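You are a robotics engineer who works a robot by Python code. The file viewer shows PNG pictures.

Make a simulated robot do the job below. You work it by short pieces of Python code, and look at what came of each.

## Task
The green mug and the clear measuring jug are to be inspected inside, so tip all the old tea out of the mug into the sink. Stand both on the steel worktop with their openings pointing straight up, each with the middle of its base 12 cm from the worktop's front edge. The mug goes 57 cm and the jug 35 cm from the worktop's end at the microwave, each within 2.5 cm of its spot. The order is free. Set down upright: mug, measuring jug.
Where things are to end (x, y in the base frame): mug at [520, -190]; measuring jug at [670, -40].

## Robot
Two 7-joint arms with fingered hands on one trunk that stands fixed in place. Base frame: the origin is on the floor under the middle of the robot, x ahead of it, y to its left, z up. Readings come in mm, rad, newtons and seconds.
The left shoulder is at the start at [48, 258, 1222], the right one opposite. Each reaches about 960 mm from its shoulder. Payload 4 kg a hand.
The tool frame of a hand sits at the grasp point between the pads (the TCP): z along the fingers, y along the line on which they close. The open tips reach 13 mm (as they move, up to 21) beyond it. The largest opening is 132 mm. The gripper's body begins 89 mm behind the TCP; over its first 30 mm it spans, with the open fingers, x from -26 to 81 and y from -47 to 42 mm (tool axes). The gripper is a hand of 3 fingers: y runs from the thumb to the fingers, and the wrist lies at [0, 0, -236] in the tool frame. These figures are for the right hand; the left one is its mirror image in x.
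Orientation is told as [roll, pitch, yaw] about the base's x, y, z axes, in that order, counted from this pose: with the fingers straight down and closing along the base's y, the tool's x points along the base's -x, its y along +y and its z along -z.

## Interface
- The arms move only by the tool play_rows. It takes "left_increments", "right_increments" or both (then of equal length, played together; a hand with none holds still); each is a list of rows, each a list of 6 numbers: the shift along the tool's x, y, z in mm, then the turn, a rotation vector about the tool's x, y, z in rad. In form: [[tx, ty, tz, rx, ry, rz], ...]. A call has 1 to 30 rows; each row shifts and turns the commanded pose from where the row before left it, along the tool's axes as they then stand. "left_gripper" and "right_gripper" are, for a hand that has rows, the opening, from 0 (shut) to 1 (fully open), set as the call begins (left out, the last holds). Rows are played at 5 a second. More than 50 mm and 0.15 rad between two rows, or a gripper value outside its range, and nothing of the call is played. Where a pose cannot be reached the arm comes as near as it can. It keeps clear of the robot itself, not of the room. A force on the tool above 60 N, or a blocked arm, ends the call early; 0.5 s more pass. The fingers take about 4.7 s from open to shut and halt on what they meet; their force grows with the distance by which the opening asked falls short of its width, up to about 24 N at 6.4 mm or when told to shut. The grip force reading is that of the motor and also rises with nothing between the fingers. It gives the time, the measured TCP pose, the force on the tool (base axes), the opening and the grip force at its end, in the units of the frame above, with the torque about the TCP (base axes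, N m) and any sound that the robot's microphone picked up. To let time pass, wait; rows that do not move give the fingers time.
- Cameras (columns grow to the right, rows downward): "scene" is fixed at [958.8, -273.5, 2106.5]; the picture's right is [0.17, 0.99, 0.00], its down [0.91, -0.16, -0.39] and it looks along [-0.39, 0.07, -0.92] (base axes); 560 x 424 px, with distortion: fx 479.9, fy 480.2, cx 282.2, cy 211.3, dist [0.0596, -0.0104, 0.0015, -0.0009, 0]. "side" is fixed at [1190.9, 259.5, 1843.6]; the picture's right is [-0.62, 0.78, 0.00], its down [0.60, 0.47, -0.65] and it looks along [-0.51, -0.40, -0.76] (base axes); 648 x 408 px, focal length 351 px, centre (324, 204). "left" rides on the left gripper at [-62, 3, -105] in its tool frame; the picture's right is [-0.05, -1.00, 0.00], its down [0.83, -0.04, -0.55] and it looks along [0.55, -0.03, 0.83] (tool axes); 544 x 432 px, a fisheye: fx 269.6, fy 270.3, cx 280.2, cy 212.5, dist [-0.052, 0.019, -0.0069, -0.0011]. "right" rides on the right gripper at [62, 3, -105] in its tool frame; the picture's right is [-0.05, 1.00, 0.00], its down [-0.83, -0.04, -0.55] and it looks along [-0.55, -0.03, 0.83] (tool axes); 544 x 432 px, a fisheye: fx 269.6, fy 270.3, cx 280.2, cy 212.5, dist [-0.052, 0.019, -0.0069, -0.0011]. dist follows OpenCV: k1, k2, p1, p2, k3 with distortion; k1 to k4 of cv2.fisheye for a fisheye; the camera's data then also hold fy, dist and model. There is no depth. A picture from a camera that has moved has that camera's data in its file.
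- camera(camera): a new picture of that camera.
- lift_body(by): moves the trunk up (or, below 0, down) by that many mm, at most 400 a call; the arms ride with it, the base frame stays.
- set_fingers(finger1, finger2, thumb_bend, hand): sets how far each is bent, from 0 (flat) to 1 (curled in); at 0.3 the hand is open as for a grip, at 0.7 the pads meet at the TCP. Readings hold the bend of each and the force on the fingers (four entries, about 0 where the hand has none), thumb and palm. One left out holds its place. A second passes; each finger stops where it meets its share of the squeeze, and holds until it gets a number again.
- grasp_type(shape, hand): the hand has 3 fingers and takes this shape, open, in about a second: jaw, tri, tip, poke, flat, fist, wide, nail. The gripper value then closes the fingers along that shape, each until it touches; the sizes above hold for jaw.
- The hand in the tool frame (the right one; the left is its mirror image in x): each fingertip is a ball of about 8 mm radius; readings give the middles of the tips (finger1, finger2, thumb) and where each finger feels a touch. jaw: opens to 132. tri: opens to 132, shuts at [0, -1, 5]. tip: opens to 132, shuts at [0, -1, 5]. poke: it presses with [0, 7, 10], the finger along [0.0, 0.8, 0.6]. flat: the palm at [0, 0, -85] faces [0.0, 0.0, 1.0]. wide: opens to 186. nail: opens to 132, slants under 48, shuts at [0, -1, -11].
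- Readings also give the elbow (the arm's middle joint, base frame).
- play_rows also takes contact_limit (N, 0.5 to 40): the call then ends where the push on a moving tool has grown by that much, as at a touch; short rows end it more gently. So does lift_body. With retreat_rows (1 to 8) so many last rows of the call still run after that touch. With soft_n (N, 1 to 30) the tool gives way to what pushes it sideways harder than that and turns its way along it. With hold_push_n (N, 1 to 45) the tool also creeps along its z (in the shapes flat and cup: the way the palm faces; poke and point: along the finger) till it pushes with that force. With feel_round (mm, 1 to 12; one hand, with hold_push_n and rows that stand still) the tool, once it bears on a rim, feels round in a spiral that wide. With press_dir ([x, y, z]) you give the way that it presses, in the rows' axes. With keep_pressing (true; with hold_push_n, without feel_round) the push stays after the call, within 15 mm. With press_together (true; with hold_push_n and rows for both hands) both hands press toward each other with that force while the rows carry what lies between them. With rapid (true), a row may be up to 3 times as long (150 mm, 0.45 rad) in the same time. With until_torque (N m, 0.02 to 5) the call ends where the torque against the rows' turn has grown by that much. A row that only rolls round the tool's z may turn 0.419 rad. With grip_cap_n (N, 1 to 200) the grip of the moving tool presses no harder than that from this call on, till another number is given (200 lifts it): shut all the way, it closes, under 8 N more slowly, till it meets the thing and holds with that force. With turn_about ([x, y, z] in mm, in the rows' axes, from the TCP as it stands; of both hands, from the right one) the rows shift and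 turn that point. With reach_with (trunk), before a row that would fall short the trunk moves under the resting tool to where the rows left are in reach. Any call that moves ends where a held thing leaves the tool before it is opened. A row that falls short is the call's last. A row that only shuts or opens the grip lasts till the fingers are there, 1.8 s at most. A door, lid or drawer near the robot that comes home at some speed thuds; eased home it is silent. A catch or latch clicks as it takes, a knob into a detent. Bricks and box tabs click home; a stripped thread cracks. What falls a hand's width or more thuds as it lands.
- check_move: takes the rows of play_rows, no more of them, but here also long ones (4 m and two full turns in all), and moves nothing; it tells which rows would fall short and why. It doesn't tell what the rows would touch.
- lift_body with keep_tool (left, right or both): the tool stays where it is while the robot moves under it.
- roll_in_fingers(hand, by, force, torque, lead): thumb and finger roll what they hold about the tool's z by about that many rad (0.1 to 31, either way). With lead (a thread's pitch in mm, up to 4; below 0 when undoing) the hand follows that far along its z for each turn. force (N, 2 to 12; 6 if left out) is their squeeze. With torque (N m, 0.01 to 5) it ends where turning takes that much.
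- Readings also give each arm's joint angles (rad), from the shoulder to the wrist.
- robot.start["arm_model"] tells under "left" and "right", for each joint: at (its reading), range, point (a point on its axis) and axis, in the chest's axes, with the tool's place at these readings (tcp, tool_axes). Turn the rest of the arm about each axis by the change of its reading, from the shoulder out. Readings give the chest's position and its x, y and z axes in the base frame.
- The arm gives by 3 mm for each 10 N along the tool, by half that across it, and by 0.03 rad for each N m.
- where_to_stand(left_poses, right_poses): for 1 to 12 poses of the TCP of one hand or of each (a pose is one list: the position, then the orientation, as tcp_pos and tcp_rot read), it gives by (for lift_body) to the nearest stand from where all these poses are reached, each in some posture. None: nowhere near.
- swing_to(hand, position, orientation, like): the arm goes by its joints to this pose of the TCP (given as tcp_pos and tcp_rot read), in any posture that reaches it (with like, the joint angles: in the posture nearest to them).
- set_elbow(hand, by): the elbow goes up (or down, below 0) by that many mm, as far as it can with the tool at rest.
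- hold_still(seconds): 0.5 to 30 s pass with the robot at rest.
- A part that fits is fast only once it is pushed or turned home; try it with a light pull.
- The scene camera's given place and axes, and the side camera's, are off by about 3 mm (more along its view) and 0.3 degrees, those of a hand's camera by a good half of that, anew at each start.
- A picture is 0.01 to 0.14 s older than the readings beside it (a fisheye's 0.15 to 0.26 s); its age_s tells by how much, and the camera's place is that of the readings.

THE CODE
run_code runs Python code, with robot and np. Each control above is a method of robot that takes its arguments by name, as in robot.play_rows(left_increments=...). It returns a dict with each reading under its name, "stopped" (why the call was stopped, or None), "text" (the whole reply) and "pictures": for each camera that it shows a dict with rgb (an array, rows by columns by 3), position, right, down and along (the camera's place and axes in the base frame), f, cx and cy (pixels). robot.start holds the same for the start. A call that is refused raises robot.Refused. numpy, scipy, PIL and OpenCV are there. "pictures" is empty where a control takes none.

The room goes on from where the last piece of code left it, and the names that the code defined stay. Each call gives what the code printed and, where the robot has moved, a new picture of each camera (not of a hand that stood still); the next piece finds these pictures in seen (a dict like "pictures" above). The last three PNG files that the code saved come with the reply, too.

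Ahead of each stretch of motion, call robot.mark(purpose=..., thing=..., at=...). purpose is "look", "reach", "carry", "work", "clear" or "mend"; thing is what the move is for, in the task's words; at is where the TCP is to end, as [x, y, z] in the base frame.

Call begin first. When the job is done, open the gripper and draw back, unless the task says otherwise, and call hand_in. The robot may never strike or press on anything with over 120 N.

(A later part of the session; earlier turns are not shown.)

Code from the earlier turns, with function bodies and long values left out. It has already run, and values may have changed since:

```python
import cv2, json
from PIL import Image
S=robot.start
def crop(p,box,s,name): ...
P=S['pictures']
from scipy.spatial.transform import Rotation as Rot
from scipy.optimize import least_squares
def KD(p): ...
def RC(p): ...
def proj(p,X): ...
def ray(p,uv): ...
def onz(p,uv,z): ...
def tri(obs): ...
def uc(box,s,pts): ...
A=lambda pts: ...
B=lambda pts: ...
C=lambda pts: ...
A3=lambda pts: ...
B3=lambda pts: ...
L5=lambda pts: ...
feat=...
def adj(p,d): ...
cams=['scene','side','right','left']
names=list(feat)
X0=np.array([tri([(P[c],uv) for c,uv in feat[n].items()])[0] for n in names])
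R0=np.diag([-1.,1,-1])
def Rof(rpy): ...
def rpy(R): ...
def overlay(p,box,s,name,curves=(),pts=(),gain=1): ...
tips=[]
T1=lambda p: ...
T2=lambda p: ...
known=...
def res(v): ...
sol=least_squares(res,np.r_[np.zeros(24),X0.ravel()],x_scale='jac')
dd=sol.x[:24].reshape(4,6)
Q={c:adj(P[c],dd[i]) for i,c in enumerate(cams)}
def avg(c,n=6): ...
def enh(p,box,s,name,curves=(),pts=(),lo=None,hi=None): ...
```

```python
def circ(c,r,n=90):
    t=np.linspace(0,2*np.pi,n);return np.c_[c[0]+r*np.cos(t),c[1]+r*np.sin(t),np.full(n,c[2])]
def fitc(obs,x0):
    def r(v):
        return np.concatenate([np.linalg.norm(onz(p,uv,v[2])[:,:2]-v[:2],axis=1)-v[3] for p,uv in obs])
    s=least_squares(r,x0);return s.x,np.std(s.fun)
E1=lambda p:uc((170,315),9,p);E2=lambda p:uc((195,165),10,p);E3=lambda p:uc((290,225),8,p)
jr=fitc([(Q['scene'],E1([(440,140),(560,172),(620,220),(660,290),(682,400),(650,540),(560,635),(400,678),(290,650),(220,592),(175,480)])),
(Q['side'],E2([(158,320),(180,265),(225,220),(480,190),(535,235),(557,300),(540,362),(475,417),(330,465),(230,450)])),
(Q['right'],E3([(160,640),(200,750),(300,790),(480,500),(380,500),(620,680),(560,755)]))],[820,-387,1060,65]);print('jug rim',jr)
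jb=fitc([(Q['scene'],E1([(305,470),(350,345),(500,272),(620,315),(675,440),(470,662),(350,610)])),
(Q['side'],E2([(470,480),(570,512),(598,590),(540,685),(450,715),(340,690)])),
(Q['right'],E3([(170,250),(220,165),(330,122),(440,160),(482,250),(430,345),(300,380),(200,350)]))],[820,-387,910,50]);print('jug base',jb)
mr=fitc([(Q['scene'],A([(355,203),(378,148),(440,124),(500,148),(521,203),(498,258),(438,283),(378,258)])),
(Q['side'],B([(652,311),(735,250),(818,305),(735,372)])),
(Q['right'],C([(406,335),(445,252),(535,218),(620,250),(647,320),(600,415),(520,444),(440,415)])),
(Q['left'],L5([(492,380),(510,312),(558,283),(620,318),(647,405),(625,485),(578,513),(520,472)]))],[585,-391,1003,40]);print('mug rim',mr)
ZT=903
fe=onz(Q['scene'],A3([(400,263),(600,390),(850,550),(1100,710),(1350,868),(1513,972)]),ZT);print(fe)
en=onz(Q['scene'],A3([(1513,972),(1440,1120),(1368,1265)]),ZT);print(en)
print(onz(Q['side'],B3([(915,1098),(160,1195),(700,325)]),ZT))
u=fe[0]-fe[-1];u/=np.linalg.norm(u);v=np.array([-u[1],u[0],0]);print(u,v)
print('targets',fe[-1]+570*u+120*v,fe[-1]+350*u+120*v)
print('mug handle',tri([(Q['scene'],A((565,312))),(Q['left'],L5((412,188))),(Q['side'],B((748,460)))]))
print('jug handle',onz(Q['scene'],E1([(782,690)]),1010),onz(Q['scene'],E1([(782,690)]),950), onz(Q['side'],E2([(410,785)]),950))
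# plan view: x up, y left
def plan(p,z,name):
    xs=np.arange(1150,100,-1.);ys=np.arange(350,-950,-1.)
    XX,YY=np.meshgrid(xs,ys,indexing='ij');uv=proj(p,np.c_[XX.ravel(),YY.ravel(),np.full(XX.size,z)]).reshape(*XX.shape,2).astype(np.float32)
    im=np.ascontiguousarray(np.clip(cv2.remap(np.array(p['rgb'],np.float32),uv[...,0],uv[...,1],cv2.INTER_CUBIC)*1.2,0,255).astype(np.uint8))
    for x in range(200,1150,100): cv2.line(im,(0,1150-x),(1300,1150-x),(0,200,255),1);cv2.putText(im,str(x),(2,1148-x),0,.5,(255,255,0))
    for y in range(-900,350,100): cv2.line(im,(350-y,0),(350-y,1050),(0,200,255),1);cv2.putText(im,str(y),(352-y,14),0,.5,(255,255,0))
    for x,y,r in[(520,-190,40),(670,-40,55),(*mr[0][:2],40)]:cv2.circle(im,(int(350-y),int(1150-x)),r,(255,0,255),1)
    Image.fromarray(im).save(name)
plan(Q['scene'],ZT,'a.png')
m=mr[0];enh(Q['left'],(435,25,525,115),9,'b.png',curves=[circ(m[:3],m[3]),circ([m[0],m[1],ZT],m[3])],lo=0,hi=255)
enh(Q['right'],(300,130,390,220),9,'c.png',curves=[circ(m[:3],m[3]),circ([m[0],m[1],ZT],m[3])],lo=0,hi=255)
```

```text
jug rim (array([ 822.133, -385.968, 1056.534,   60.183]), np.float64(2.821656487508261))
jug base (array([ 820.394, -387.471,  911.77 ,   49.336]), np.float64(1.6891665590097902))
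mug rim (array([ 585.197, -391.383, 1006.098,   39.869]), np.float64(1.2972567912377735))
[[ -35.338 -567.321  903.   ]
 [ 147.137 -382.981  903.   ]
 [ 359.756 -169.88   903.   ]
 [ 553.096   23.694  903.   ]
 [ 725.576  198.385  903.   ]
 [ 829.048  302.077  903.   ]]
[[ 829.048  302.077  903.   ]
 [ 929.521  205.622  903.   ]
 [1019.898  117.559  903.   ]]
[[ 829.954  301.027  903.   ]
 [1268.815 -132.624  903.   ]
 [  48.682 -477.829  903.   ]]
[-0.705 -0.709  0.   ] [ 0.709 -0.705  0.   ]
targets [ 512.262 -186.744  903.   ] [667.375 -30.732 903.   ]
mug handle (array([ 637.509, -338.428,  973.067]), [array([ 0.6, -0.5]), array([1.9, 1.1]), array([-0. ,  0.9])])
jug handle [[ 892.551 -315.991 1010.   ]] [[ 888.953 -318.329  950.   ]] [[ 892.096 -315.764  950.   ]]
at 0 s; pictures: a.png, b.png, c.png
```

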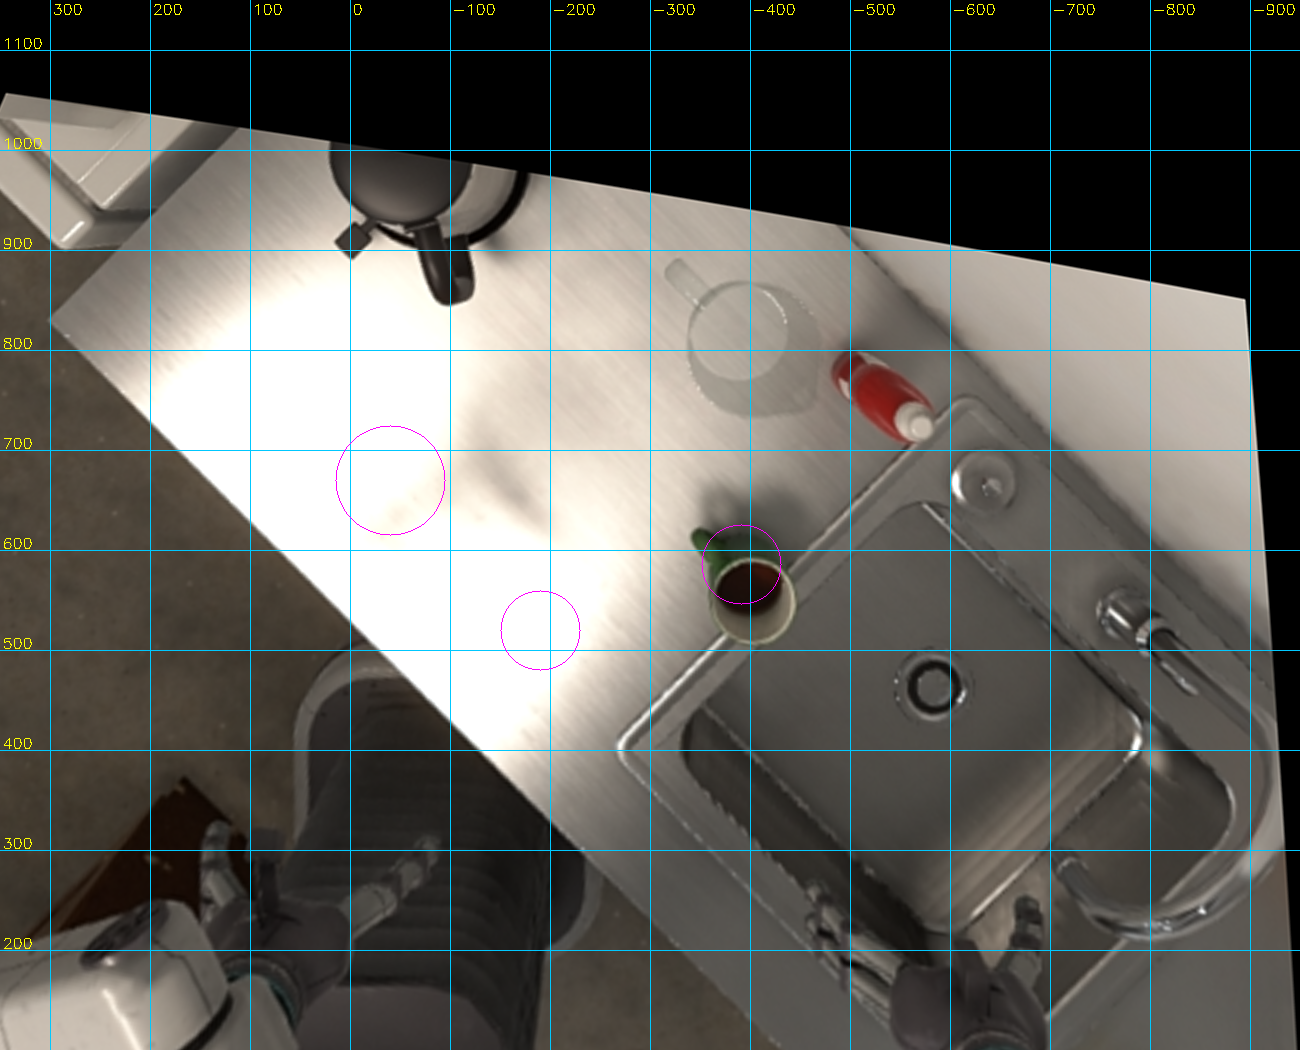

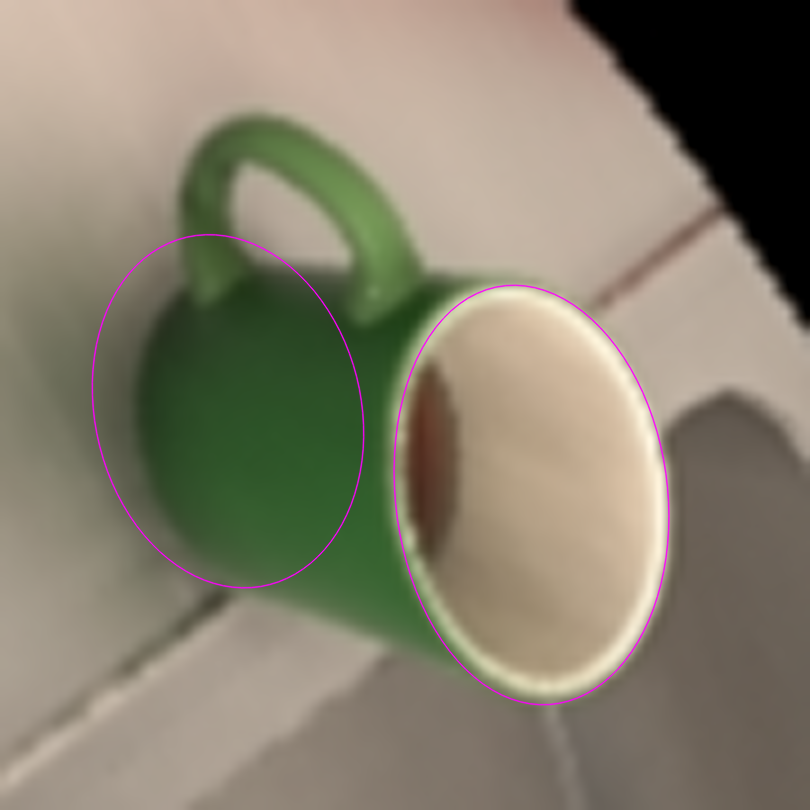

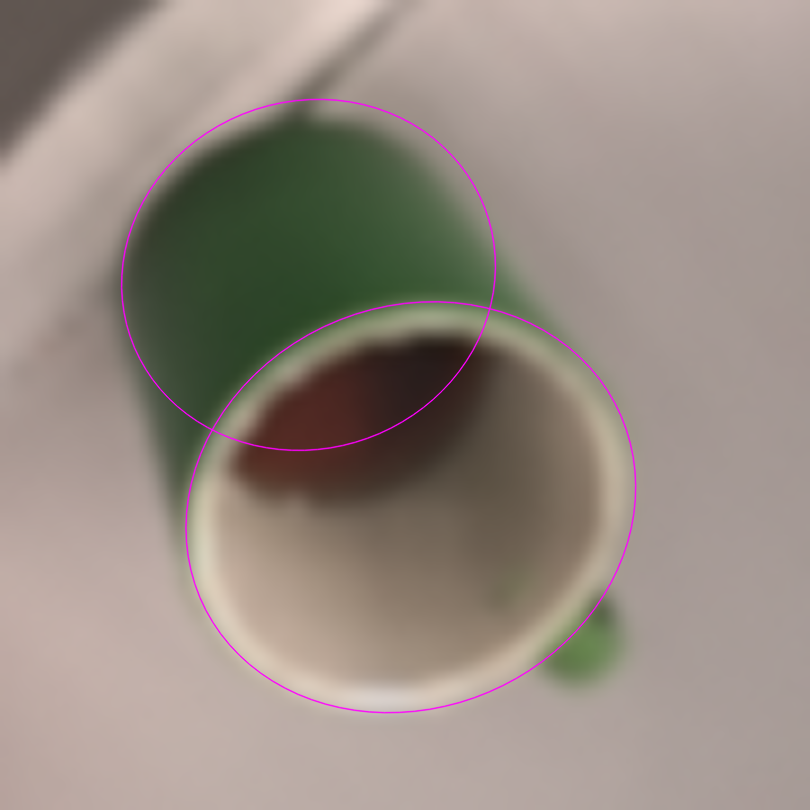

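```python
from scipy.spatial.transform import Slerp
ZT=910
def side(h,p,up=True):
    h,p=np.radians([h,p]);z=np.array([np.cos(h)*np.cos(p),np.sin(h)*np.cos(p),-np.sin(p)])
    y=np.array([np.sin(h),-np.cos(h),0])*(1 if up else -1);return np.c_[np.cross(y,z),y,z]
def torows(p0,Ra,poses):
    rows=[];p=np.array(p0,float);R=Ra
    for q,Rq in poses:
        rows.append([*map(float,R.T@(q-p)),*map(float,Rot.from_matrix(R.T@Rq).as_rotvec())]);p=np.array(q,float);R=Rq
    return rows
def seg(p0,Ra,p1,Rb,n=None,ds=35,da=.12):
    p0=np.array(p0,float);p1=np.array(p1,float);rv=Rot.from_matrix(Ra.T@Rb).as_rotvec()
    if n is None:n=max(1,int(np.ceil(max(np.linalg.norm(p1-p0)/ds,np.linalg.norm(rv)/da))))
    return [(p0+(p1-p0)*t,Ra@Rot.from_rotvec(rv*t).as_matrix()) for t in np.arange(1,n+1)/n]
AM=S['arm_model']
def fk(q,st=S,h='right'):
    m=AM[h];R=np.eye(3);t=np.zeros(3);pts=[];ax=[]
    for i in range(7):
        p=np.array(m['point'][i]);a=np.array(m['axis'][i]);pts.append(R@p+t);ax.append(R@a)
        Ri=Rot.from_rotvec(a*(q[i]-m['at'][i])).as_matrix();t=t+R@(p-Ri@p);R=R@Ri
    Cx=np.array(st['chest axes']).T;c=np.array(st['chest position'])
    return Cx@(R@np.array(m['tcp'])+t)+c,Cx@R@np.array(m['tool_axes']).T,np.array(pts)@Cx.T+c,np.array(ax)@Cx.T
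rng=np.array(AM['right']['range'])
def ik(q0,p,R,st=S):
    def r(q):
        a,b,_,_=fk(q,st);return np.r_[(a-p),Rot.from_matrix(b.T@R).as_rotvec()*300,(q-q0)*5]
    s=least_squares(r,np.clip(q0,rng[:,0]+1e-3,rng[:,1]-1e-3),bounds=(rng[:,0],rng[:,1]));return s.x,np.linalg.norm(s.fun[:6])
def sim(poses,st,every=3):
    q=np.array(st['right_joint angles'])
    for i,(p,R) in enumerate(poses):
        q,e=ik(q,p,R,st)
        if i%every==every-1 or i==len(poses)-1:
            _,_,pt,ax=fk(q,st);print(i,np.round(p),np.round(q,2),round(e,1),'elb',np.round(pt[3]),'fa',np.round(pt[5]-65*ax[5]),'wr',np.round(pt[5]))
p0=np.array(S['right_tcp_pos']);Rs=Rof(S['right_tcp_rot'])
print(fk(S['right_joint angles'])[:3])
M=np.array([585.2,-391.4,962])
for up in(False,True):
    Rg=side(15,25,up);pre=M-Rg[:,2]*100
    if up:
        Rm=side(7,57,False)@Rot.from_rotvec([0,0,-np.pi/2]).as_matrix();pm=(p0+pre)/2
        ps=seg(p0,Rs,pm,Rm,3)+seg(pm,Rm,pre,Rg,3)
    else: ps=seg(p0,Rs,pre,Rg,6)
    ps+=seg(pre,Rg,M,Rg,1)+seg(M,Rg,M+[0,0,50],Rg,1)
    pp=np.array([450,-510,1020.]);ps+=seg(M+[0,0,50],Rg,pp,Rg,2)
    for t in np.linspace(0,1,7)[1:]: ps.append((pp,side(15,25-15*t,up)@Rot.from_rotvec([0,0,np.radians(135)*t]).as_matrix()))
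    print('UP',up);sim(ps,S,1)
    r=robot.check_move(right_increments=torows(p0,Rs,ps));print(r['text'])
```

```text
(array([ 444.558, -483.18 , 1257.984]), array([[-1.   ,  0.002,  0.003],
       [ 0.002,  1.   , -0.002],
       [-0.003, -0.002, -1.   ]]), array([[  47.926, -185.702, 1221.682],
       [  47.935, -259.202, 1221.734],
       [  47.036, -339.677, 1284.241],
       [  76.393, -525.694, 1432.716],
       [ 192.731, -549.758, 1465.487],
       [ 443.903, -482.78 , 1494.363],
       [ 444.018, -482.887, 1439.377]]))
UP False
0 [ 457. -472. 1213.] [ 0.29  2.08 -0.01  1.7  -1.04  1.48  1.64] 0.1 elb [  50. -555. 1391.] fa [ 420. -544. 1444.] wr [ 413. -479. 1445.]
1 [ 465. -461. 1171.] [ 0.54  2.01 -0.28  1.87 -1.13  1.24  1.65] 0.1 elb [  18. -570. 1359.] fa [ 389. -540. 1391.] wr [ 379. -476. 1391.]
2 [ 473. -449. 1129.] [ 0.74  2.05 -0.59  2.03 -1.17  0.91  1.61] 0.1 elb [ -13. -569. 1351.] fa [ 359. -538. 1327.] wr [ 349. -473. 1329.]
3 [ 481. -438. 1088.] [ 0.82  2.07 -0.85  2.14 -1.24  0.56  1.55] 0.1 elb [ -29. -569. 1343.] fa [ 333. -536. 1256.] wr [ 323. -472. 1260.]
4 [ 490. -426. 1046.] [ 0.85  2.04 -1.08  2.18 -1.33  0.21  1.47] 0.1 elb [ -27. -575. 1326.] fa [ 314. -535. 1178.] wr [ 303. -471. 1184.]
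5 [ 498. -415. 1004.] [ 0.81  1.94 -1.23  2.15 -1.53 -0.13  1.51] 0.2 elb [  -5. -587. 1301.] fa [ 306. -533. 1101.] wr [ 291. -470. 1104.]
6 [ 585. -391.  962.] [ 0.7   1.6  -1.17  1.97 -0.78 -0.19  0.64] 1.3 elb [  69. -600. 1212.] fa [ 367. -491. 1014.] wr [ 378. -448. 1061.]
7 [ 585. -391. 1012.] [ 0.56  1.68 -0.97  2.08 -0.46 -0.21  0.38] 0.5 elb [  58. -600. 1241.] fa [ 360. -477. 1057.] wr [ 378. -447. 1112.]
8 [ 518. -451. 1016.] [ 0.14  2.17 -0.72  2.04 -1.63 -0.4   1.91] 1.0 elb [  68. -552. 1396.] fa [ 335. -562. 1135.] wr [ 310. -505. 1116.]
9 [ 450. -510. 1020.] [ 0.16  2.34 -0.95  2.04 -1.81 -0.66  2.11] 0.1 elb [  56. -520. 1441.] fa [ 271. -615. 1150.] wr [ 243. -565. 1120.]
10 [ 450. -510. 1020.] [ 0.14  2.33 -0.97  2.04 -1.77 -0.73  2.45] 0.1 elb [  60. -524. 1436.] fa [ 265. -619. 1139.] wr [ 239. -566. 1110.]
11 [ 450. -510. 1020.] [ 0.13  2.31 -0.98  2.03 -1.74 -0.78  2.79] 0.1 elb [  62. -529. 1430.] fa [ 260. -622. 1127.] wr [ 235. -567. 1101.]
12 [ 450. -510. 1020.] [ 0.02  2.3  -0.98  2.06 -1.57 -0.92  3.  ] 18.1 elb [  85. -530. 1426.] fa [ 246. -612. 1099.] wr [ 228. -552. 1081.]
13 [ 450. -510. 1020.] [ 0.93  2.06 -1.52  2.16 -1.56 -0.44  3.  ] 57.9 elb [ -48. -574. 1313.] fa [ 236. -569. 1070.] wr [ 231. -505. 1073.]
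14 [ 450. -510. 1020.] [ 2.29  2.44 -2.37  2.05 -0.87  0.45  2.19] 0.5 elb [-141. -496. 1064.] fa [ 218. -587. 1010.] wr [ 227. -570. 1072.]
15 [ 450. -510. 1020.] [ 2.27  2.44 -2.41  2.05 -0.71  0.41  2.41] 0.0 elb [-143. -495. 1066.] fa [ 215. -577.  997.] wr [ 225. -570. 1061.]
every row is in reach
right fingertips at the last pose, as now bent (base frame): [[474.0, -548.0, 1081.0], [476.0, -565.0, 1064.0], [429.0, -459.0, 969.0]]
UP True
0 [ 457. -472. 1213.] [ 0.25  2.09  0.07  1.74 -1.15  1.51  1.2 ] 0.1 elb [  56. -554. 1394.] fa [ 423. -514. 1452.] wr [ 412. -451. 1444.]
1 [ 465. -461. 1171.] [ 0.55  1.96 -0.2   1.94 -1.32  1.3   0.74] 0.2 elb [  24. -576. 1347.] fa [ 388. -507. 1399.] wr [ 372. -445. 1388.]
2 [ 473. -449. 1129.] [ 0.81  2.   -0.61  2.04 -1.28  0.97  0.1 ] 0.2 elb [ -12. -576. 1333.] fa [ 359. -528. 1331.] wr [ 346. -465. 1328.]
3 [ 481. -438. 1088.] [ 0.83  2.05 -0.77  2.2  -1.57  0.63 -0.2 ] 0.1 elb [ -25. -571. 1339.] fa [ 336. -501. 1275.] wr [ 316. -442. 1256.]
4 [ 490. -426. 1046.] [ 0.82  2.03 -0.92  2.27 -2.02  0.32 -0.39] 0.1 elb [ -22. -574. 1332.] fa [ 323. -492. 1213.] wr [ 294. -446. 1178.]
5 [ 498. -415. 1004.] [ 0.97  1.93 -1.19  2.23 -2.48  0.09 -0.63] 0.3 elb [ -14. -587. 1291.] fa [ 322. -501. 1152.] wr [ 291. -470. 1104.]
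6 [ 585. -391.  962.] [ 0.97  1.59 -1.17  1.99 -2.46  0.2  -0.74] 0.1 elb [  72. -599. 1217.] fa [ 409. -484. 1105.] wr [ 378. -447. 1062.]
7 [ 585. -391. 1012.] [ 0.95  1.65 -1.08  2.   -2.11  0.22 -1.05] 0.4 elb [  58. -600. 1232.] fa [ 406. -497. 1141.] wr [ 378. -446. 1112.]
8 [ 518. -451. 1016.] [ 0.6   1.98 -0.92  2.08 -2.17 -0.09 -0.84] 0.4 elb [  12. -581. 1330.] fa [ 341. -548. 1155.] wr [ 310. -506. 1116.]
9 [ 450. -510. 1020.] [ 0.59  2.2  -1.09  2.08 -2.23 -0.37 -0.76] 0.1 elb [ -21. -550. 1386.] fa [ 274. -604. 1162.] wr [ 243. -565. 1120.]
10 [ 450. -510. 1020.] [ 0.56  2.19 -1.11  2.06 -2.11 -0.45 -0.5 ] 0.1 elb [ -15. -552. 1385.] fa [ 267. -611. 1148.] wr [ 239. -566. 1110.]
11 [ 450. -510. 1020.] [ 0.53  2.18 -1.13  2.05 -2.02 -0.53 -0.21] 0.1 elb [  -9. -554. 1384.] fa [ 261. -617. 1134.] wr [ 235. -567. 1101.]
12 [ 450. -510. 1020.] [ 0.49  2.17 -1.15  2.03 -1.95 -0.6   0.1 ] 0.1 elb [  -2. -556. 1383.] fa [ 256. -621. 1120.] wr [ 232. -568. 1091.]
13 [ 450. -510. 1020.] [ 0.46  2.16 -1.16  2.02 -1.89 -0.68  0.43] 0.1 elb [   5. -558. 1380.] fa [ 252. -624. 1107.] wr [ 229. -569. 1081.]
14 [ 450. -510. 1020.] [ 0.43  2.14 -1.17  2.01 -1.85 -0.74  0.78] 0.1 elb [  10. -561. 1376.] fa [ 248. -626. 1095.] wr [ 227. -570. 1071.]
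15 [ 450. -510. 1020.] [ 0.4   2.12 -1.17  1.99 -1.82 -0.81  1.13] 0.1 elb [  16. -564. 1371.] fa [ 245. -628. 1083.] wr [ 225. -570. 1061.]
every row is in reach
right fingertips at the last pose, as now bent (base frame): [[432.0, -468.0, 961.0], [430.0, -451.0, 978.0], [475.0, -557.0, 1074.0]]
at 0 s; pictures: scene, side
```

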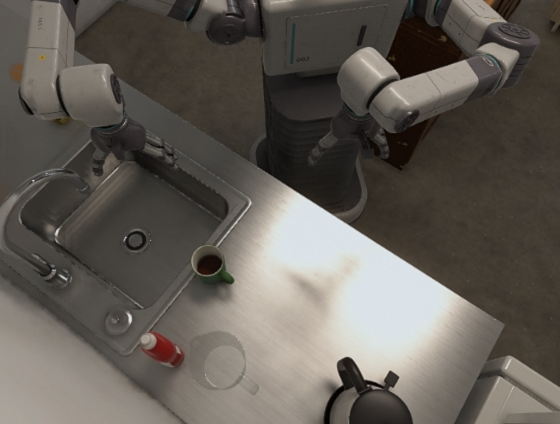

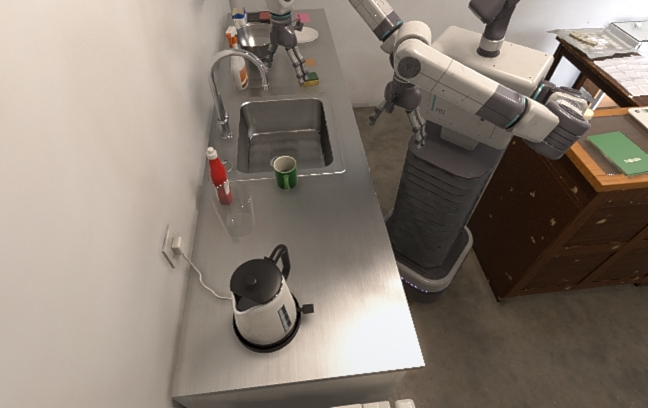

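```python
def Rz(a): return Rot.from_rotvec([0,0,a]).as_matrix()
def sm(t): t=np.clip(t,0,1);return t*t*(3-2*t)
def bez(pts,t):
    pts=np.array(pts,float)
    while len(pts)>1: pts=pts[:-1]*(1-t)+pts[1:]*t
    return pts[0]
def sample(f,ds=30,da=.13,ramp=3):
    ss=np.linspace(0,1,401);ps=[f(s) for s in ss]
    c=np.r_[0,np.cumsum([max(np.linalg.norm(b[0]-a[0])/ds,np.linalg.norm(Rot.from_matrix(a[1].T@b[1]).as_rotvec())/da,1e-6) for a,b in zip(ps,ps[1:])])]
    n=1
    while True:
        i=np.arange(n);w=np.minimum(1,np.minimum(i+.7,n-i-.3)/ramp)
        if w.sum()>=c[-1]:break
        n+=1
    return [f(s) for s in np.interp(np.cumsum(w)/w.sum()*c[-1],c,ss)]
cmd=[p0,Rs];last=S
def show(r):
    for k in('stopped','time_s','right_tcp_pos','right_tcp_rot','right_contact_force','right_torque','right_finger_gap','right_finger_force','right_finger forces','right_fingertips','right_joint angles','right_elbow','chest position','left_tcp_pos'):print(k,r.get(k))
    print('extra',{k:v for k,v in r.items() if k not in S})
    print('err',np.array(r['right_tcp_pos'])-cmd[0],Rot.from_matrix(Rof(r['right_tcp_rot'])@cmd[1].T).as_rotvec())
def play(ps,quiet=False,**kw):
    global cmd,last
    for i in range(0,len(ps),30):
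        ch=ps[i:i+30];last=robot.play_rows(right_increments=torows(*cmd,ch),**kw);cmd=list(ch[-1])
        if last['stopped']:
            show(last);cmd=[np.array(last['right_tcp_pos']),Rof(last['right_tcp_rot'])];return last
    if not quiet:show(last)
    return last
def chk(ps,start=None):
    k=int(np.ceil(len(ps)/30));ps=ps[::-1][::k][::-1]
    t=robot.check_move(right_increments=torows(*(start or cmd),ps))['text'];print(t);return t.startswith('every row')
Rg=side(2,20);pre=M-Rg[:,2]*80
ps=sample(lambda s:(bez([p0,[455,-440,1130],pre-Rg[:,2]*35+[0,0,15],pre],s),side(2*s,90-70*s,False)@Rz(-np.pi*s)),da=.14)
print(len(ps));sim(ps,S)
if chk(ps):
    robot.mark(purpose='reach',thing='green mug',at=M.tolist())
    r=play(ps,right_gripper=1.0)
```

```text
27
2 [ 450. -475. 1229.] [ 0.18  2.14  0.08  1.62 -1.    1.59  1.43] 0.0 elb [  66. -544. 1408.] fa [ 436. -540. 1465.] wr [ 430. -475. 1464.]
5 [ 454. -459. 1184.] [ 0.35  1.96 -0.01  1.81 -1.19  1.47  1.17] 0.0 elb [  48. -573. 1355.] fa [ 413. -523. 1417.] wr [ 399. -459. 1414.]
8 [ 459. -444. 1142.] [ 0.62  1.9  -0.3   1.97 -1.33  1.29  0.87] 0.1 elb [  26. -584. 1323.] fa [ 389. -507. 1369.] wr [ 371. -444. 1362.]
11 [ 466. -429. 1104.] [ 0.76  1.95 -0.55  2.11 -1.43  1.02  0.56] 0.0 elb [   3. -581. 1326.] fa [ 366. -492. 1319.] wr [ 345. -431. 1307.]
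14 [ 473. -417. 1069.] [ 0.78  1.98 -0.69  2.22 -1.61  0.76  0.31] 0.0 elb [  -6. -578. 1330.] fa [ 349. -476. 1271.] wr [ 324. -420. 1252.]
17 [ 482. -407. 1039.] [ 0.75  1.97 -0.76  2.29 -1.95  0.58  0.2 ] 0.0 elb [  -1. -580. 1326.] fa [ 339. -457. 1231.] wr [ 307. -411. 1197.]
20 [ 492. -399. 1014.] [ 0.77  1.91 -0.86  2.36 -2.43  0.54  0.2 ] 0.1 elb [   9. -587. 1306.] fa [ 329. -429. 1195.] wr [ 295. -405. 1145.]
23 [ 503. -395.  996.] [ 1.1   1.82 -1.26  2.41 -2.86  0.58  0.05] 0.9 elb [   9. -596. 1259.] fa [ 317. -412. 1155.] wr [ 289. -402. 1097.]
26 [ 510. -394.  989.] [ 2.15  1.93 -2.28  2.37 -2.86  0.54 -0.48] 0.1 elb [ -30. -586. 1160.] fa [ 309. -431. 1124.] wr [ 288. -402. 1070.]
every row is in reach
right fingertips at the last pose, as now bent (base frame): [[520.0, -467.0, 1001.0], [512.0, -467.0, 978.0], [510.0, -318.0, 990.0]]
stopped None
time_s 7.2
right_tcp_pos [509.0, -394.0, 991.3]
right_tcp_rot [0.003, 1.22, -3.105]
right_contact_force [1.2, -0.2, -0.3]
right_torque [-0.01, 0.0, 0.02]
right_finger_gap 131.9
right_finger_force 0.1
right_finger forces [0.0, 0.1, 0.0, 0.1, 0.0, 0.0]
right_fingertips [[11.5, 74.1, 5.0], [-12.0, 73.2, 5.2], [-0.3, -74.5, 5.0]]
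right_joint angles [2.128, 1.941, -2.253, 2.391, -2.855, 0.546, -0.49]
right_elbow [-35.7, -582.0, 1161.7]
chest position [12.0, -2.5, 1226.8]
left_tcp_pos [486.5, -56.5, 1246.7]
extra {"right joints allow a turn about the tool's z of": [4.189, -2.443]}
err [-1.07   0.024  1.938] [-0.001  0.002 -0.001]
at 7 s; pictures: scene, right, side
```

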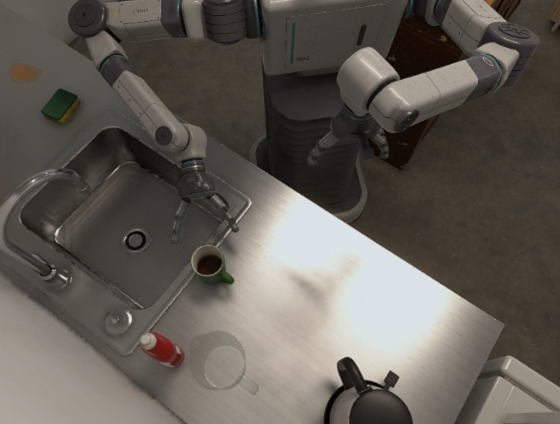

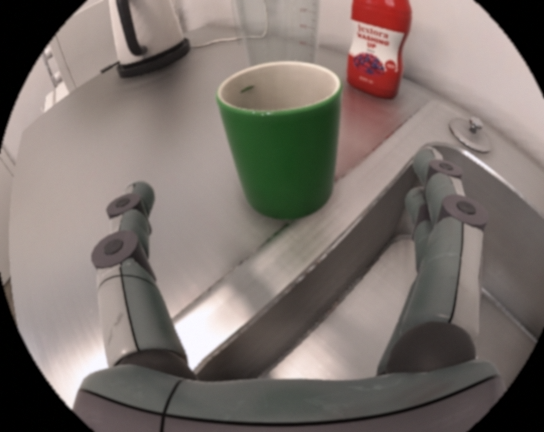

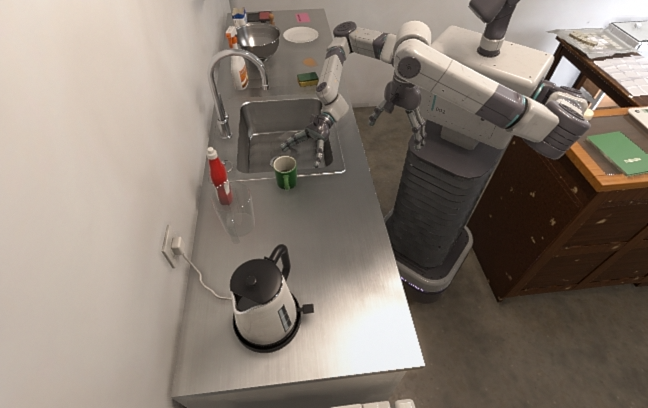

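```python
def hand(p):
    Rr=RC(p).T@RC(P['right'])
    return adj(p,np.r_[Rr@dd[2,:3],Rr@dd[2,3:]])
def fixed(c,p): return adj(p,dd[cams.index(c)])
H1=hand(seen['right'])
enh(H1,(180,0,430,240),5,'a.png',curves=[circ(m[:3],m[3]),circ([m[0],m[1],ZT],m[3]),circ(jb[0][:3],50)],lo=0,hi=255)
```

```text
at 7 s; pictures: a.png
```

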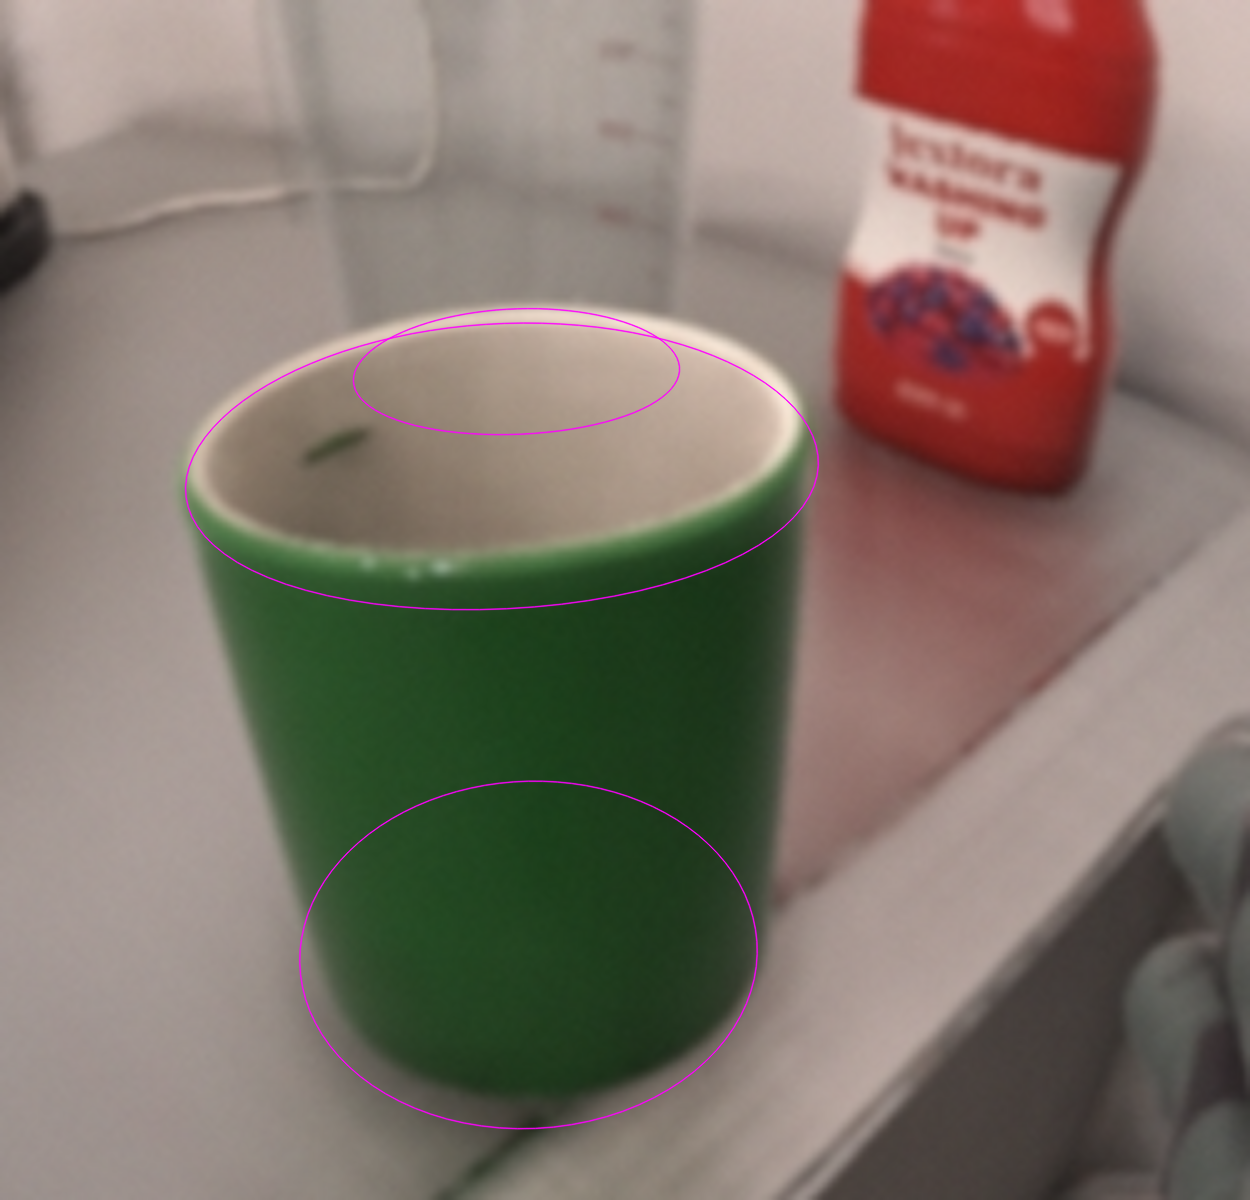

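```python
def circ3(c,n,r,k=90):
    n=np.array(n,float);n/=np.linalg.norm(n);a=np.cross(n,[0.3,1,0.1]);a/=np.linalg.norm(a);b=np.cross(n,a);t=np.linspace(0,2*np.pi,k)
    return np.array(c)+r*(np.outer(np.cos(t),a)+np.outer(np.sin(t),b))
def fit3(obs,x0,rfix=None):
    def r(v):
        Cc=circ3(v[:3],[v[4],v[5],1],v[3],720);out=[]
        for p,uv,w in obs:
            q=proj(p,Cc);uv=np.array(uv);i=np.argmin(np.linalg.norm(q[None,:-1]-uv[:,None],axis=2),1)
            t=q[i+1]-q[i];t/=np.linalg.norm(t,axis=1)[:,None];e=uv-q[i];out+=list(w*(e[:,0]*t[:,1]-e[:,1]*t[:,0]))
        if rfix: out.append((v[3]-rfix)*5)
        return np.array(out)
    s=least_squares(r,x0,x_scale=[1,1,1,1,.02,.02]);return s.x,np.std(s.fun)
F=lambda p:uc((180,0),5,p)
obs=[(Q['scene'],A([(355,203),(378,148),(440,124),(500,148),(521,203),(498,258),(438,283),(378,258)]),1),
(Q['side'],B([(652,311),(735,250),(818,305),(735,372)]),1),
(Q['right'],C([(406,335),(445,252),(535,218),(620,250),(647,320),(600,415),(520,444),(440,415)]),1),
(Q['left'],L5([(492,380),(510,312),(558,283),(620,318),(647,405),(625,485),(578,513),(520,472)]),1),
(H1,F([(190,470),(225,412),(300,362),(400,325),(560,304),(680,318),(770,365),(802,420),(770,478),(680,523),(560,555),(420,563),(300,545),(220,510)]),1)]
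mf=fit3(obs,[*m,0,0]);print(mf)
print(onz(H1,F([(420,1195),(530,1118),(790,900),(1100,635),(1240,520)]),ZT))
```

```text
(array([ 585.9  , -391.04 , 1009.614,   38.566,    0.029,    0.042]), np.float64(0.972527917916746))
[[ 533.482 -375.429  910.   ]
 [ 547.214 -392.029  910.   ]
 [ 592.746 -438.362  910.   ]
 [ 680.086 -527.237  910.   ]
 [ 747.142 -597.785  910.   ]]
at 7 s; pictures: none, as the robot has not moved
```

```python
nm=np.array([.029,.042,1]);nm/=np.linalg.norm(nm)
Rt=Rot.from_rotvec(np.cross([0,0,1],nm)).as_matrix()
M=np.array([584.0,-393.0,962.]);Rgm=Rt@Rg
def rs(Ra,Rb,t): return Ra@Rot.from_rotvec(Rot.from_matrix(Ra.T@Rb).as_rotvec()*t).as_matrix()
c0=list(cmd)
ps=sample(lambda s:(c0[0]+(M-c0[0])*s,rs(c0[1],Rgm,s)),ds=22,ramp=2)
r=play(ps,quiet=True,right_gripper=.8)
print(r['right_contact_force'],r['right_finger forces'],r['right_tcp_pos'])
if not r['stopped'] and max(r['right_finger forces'])<1:
    r=play([tuple(cmd)],right_gripper=0.)
```

```text
[-0.2, -0.3, -0.8] [0.0, 0.0, 0.0, 0.0, 0.0, 0.0] [551.6, -392.9, 974.4]
stopped None
time_s 11.4
right_tcp_pos [551.5, -392.9, 974.4]
right_tcp_rot [0.057, 1.199, -3.056]
right_contact_force [-1.7, 0.3, -0.6]
right_torque [0.02, -0.01, 0.0]
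right_finger_gap 51.6
right_finger_force 5.2
right_finger forces [1.2, 1.7, 0.1, 0.0, 2.4, 0.1]
right_fingertips [[12.5, 37.2, 4.9], [-11.6, 30.1, 4.5], [0.2, -34.1, 3.3]]
right_joint angles [2.421, 1.803, -2.543, 2.269, -2.875, 0.585, -0.447]
right_elbow [22.1, -595.7, 1160.5]
chest position [11.8, -3.3, 1225.2]
left_tcp_pos [486.4, -56.5, 1249.0]
extra {'left_mean force': [-0.25, -0.09, 0.13], 'right_mean force': [-0.08, -0.08, 0.05], 'right_touch': [[13.5, 30.2, 9.4], [-10.0, 24.9, 8.7], [2.1, -28.9, 8.2]], "right joints allow a turn about the tool's z of": [3.491, -2.443]}
err [-32.5   0.1  12.4] [ 0.02  -0.008 -0.003]
at 11 s; pictures: scene, right, side
```

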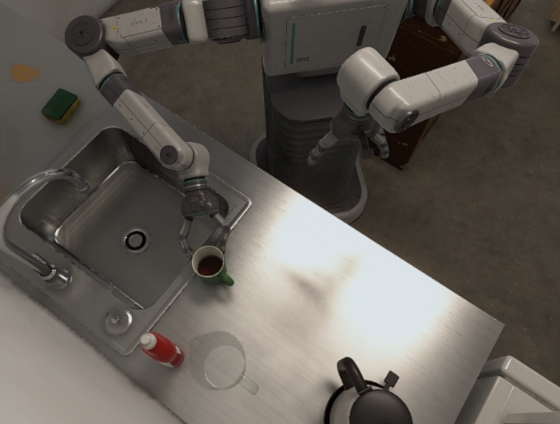

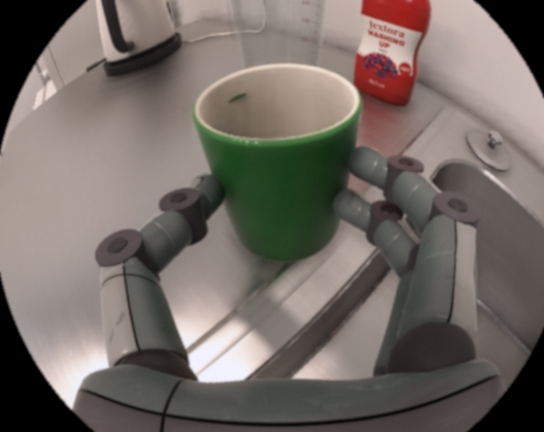

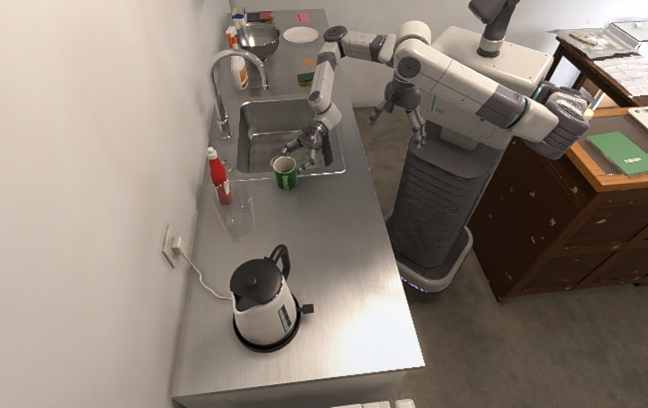

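```python
print(r['text'])
cur=[np.array(r['right_tcp_pos']),Rof(r['right_tcp_rot'])]
print(robot.check_move(right_increments=[[0]*6])['text'])
print([cur[0]+cur[1]@np.array(t) for t in r['right_fingertips']])
for h,p in[(2,20),(2,28),(8,25),(12,25),(18,25),(12,30),(25,20)]:
    ps=seg(*cur,M,Rt@side(h,p),4);print('---',h,p);sim(ps,last,4);chk(ps,cur)
H2=hand(seen['right']);mm=mf[0]
enh(H2,(160,40,410,280),4,'a.png',curves=[circ3(mm[:3],nm,mm[3])],lo=0,hi=255)
```

```text
time_s: 11.4
left_tcp_pos: [486.4, -56.5, 1249.0]
left_tcp_rot: [0.001, 0.003, 0.0]
left_contact_force: [0.3, 0.1, 0.0]
left_mean force: [-0.25, -0.09, 0.13]
left_torque: [0.02, 0.0, 0.01]
left_finger_gap: 131.7
left_finger_force: 0.0
left_shape: jaw
left_bend: [0.3, 0.3, 0.3]
left_finger forces: [0.0, 0.1, 0.0, 0.0, 0.0, 0.0]
left_fingertips: [[-12.0, 73.7, 4.9], [11.6, 74.1, 5.1], [-0.1, -75.7, 4.0]]
left_joint angles: [2.032, 0.127, -1.342, 1.169, -1.344, 1.946, -0.445]
left_elbow: [367.8, 271.3, 1341.0]
right_tcp_pos: [551.5, -392.9, 974.4]
right_tcp_rot: [0.057, 1.199, -3.056]
right_contact_force: [-1.7, 0.3, -0.6]
right_mean force: [-0.08, -0.08, 0.05]
right_torque: [0.02, -0.01, 0.0]
right_finger_gap: 51.6
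right_finger_force: 5.2
right_shape: jaw
right_bend: [0.52, 0.56, 0.54]
right_finger forces: [1.2, 1.7, 0.1, 0.0, 2.4, 0.1]
right_fingertips: [[12.5, 37.2, 4.9], [-11.6, 30.1, 4.5], [0.2, -34.1, 3.3]]
right_touch: [[13.5, 30.2, 9.4], [-10.0, 24.9, 8.7], [2.1, -28.9, 8.2]]
right_joint angles: [2.421, 1.803, -2.543, 2.269, -2.875, 0.585, -0.447]
right_elbow: [22.1, -595.7, 1160.5]
right joints allow a turn about the tool's z of: [3.491, -2.443]
trunk travel left (down, up): [-253.0, 209.0]
chest position: [11.8, -3.3, 1225.2]
chest axes: [[0.9931, 0.0002, -0.117], [0.0, 1.0, 0.0021], [0.117, -0.0021, 0.9931]]
every row is in reach
right fingertips at the last pose, as now bent (base frame): [[563.0, -430.0, 986.0], [554.0, -424.0, 964.0], [555.0, -359.0, 974.0]]
[array([ 561.797, -429.573,  985.039]), array([ 552.471, -423.236,  962.583]), array([ 553.54 , -358.744,  972.684])]
--- 2 20
3 [ 584. -393.  962.] [ 2.41  1.59 -2.57  2.16 -2.86  0.56 -0.3 ] 16.1 elb [  72. -599. 1208.] fa [ 390. -423. 1123.] wr [ 364. -406. 1066.]
right hand would fall short: row 2, 3 (row 2: joint 3, 5 at its end (1 is at the shoulder); short by 10.0 mm and 0.017 rad; another posture of the arm reaches the last pose; with reach_with the robot looks for a place from which the rows are in reach)
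right fingertips at the last pose, as now bent (base frame): [[596.0, -429.0, 975.0], [586.0, -424.0, 952.0], [587.0, -359.0, 961.0]]
--- 2 28
3 [ 584. -393.  962.] [ 2.41  1.49 -2.57  2.12 -2.7   0.61 -0.35] 0.0 elb [  98. -596. 1231.] fa [ 410. -415. 1133.] wr [ 379. -395. 1079.]
every row is in reach
right fingertips at the last pose, as now bent (base frame): [[597.0, -429.0, 973.0], [584.0, -424.0, 952.0], [587.0, -359.0, 960.0]]
--- 8 25
3 [ 584. -393.  962.] [ 2.4   1.58 -2.56  2.08 -2.66  0.44 -0.52] 0.1 elb [  76. -599. 1212.] fa [ 404. -445. 1121.] wr [ 375. -418. 1069.]
every row is in reach
right fingertips at the last pose, as now bent (base frame): [[600.0, -428.0, 974.0], [588.0, -423.0, 952.0], [583.0, -359.0, 961.0]]
--- 12 25
3 [ 584. -393.  962.] [ 2.33  1.6  -2.49  2.02 -2.47  0.33 -0.76] 0.2 elb [  69. -599. 1206.] fa [ 407. -471. 1113.] wr [ 377. -433. 1070.]
every row is in reach
right fingertips at the last pose, as now bent (base frame): [[602.0, -427.0, 973.0], [590.0, -423.0, 952.0], [581.0, -359.0, 960.0]]
--- 18 25
3 [ 584. -393.  962.] [ 2.15  1.61 -2.38  1.92 -1.94  0.16 -1.36] 0.9 elb [  66. -599. 1205.] fa [ 408. -512. 1084.] wr [ 383. -454. 1070.]
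every row is in reach
right fingertips at the last pose, as now bent (base frame): [[606.0, -425.0, 973.0], [593.0, -422.0, 952.0], [578.0, -360.0, 961.0]]
--- 12 30
3 [ 584. -393.  962.] [ 2.33  1.58 -2.48  1.99 -2.24  0.39 -0.96] 0.2 elb [  76. -599. 1212.] fa [ 418. -477. 1121.] wr [ 387. -430. 1088.]
every row is in reach
right fingertips at the last pose, as now bent (base frame): [[603.0, -427.0, 972.0], [589.0, -423.0, 952.0], [581.0, -359.0, 960.0]]
--- 25 20
3 [ 584. -393.  962.] [-0.14  1.72 -0.16  1.92 -2.56 -0.08 -0.64] 2.1 elb [  89. -595. 1259.] fa [ 417. -509. 1102.] wr [ 383. -483. 1052.]
every row is in reach
right fingertips at the last pose, as now bent (base frame): [[609.0, -422.0, 974.0], [598.0, -421.0, 952.0], [574.0, -361.0, 961.0]]
at 11 s; pictures: scene, side, a.png
```

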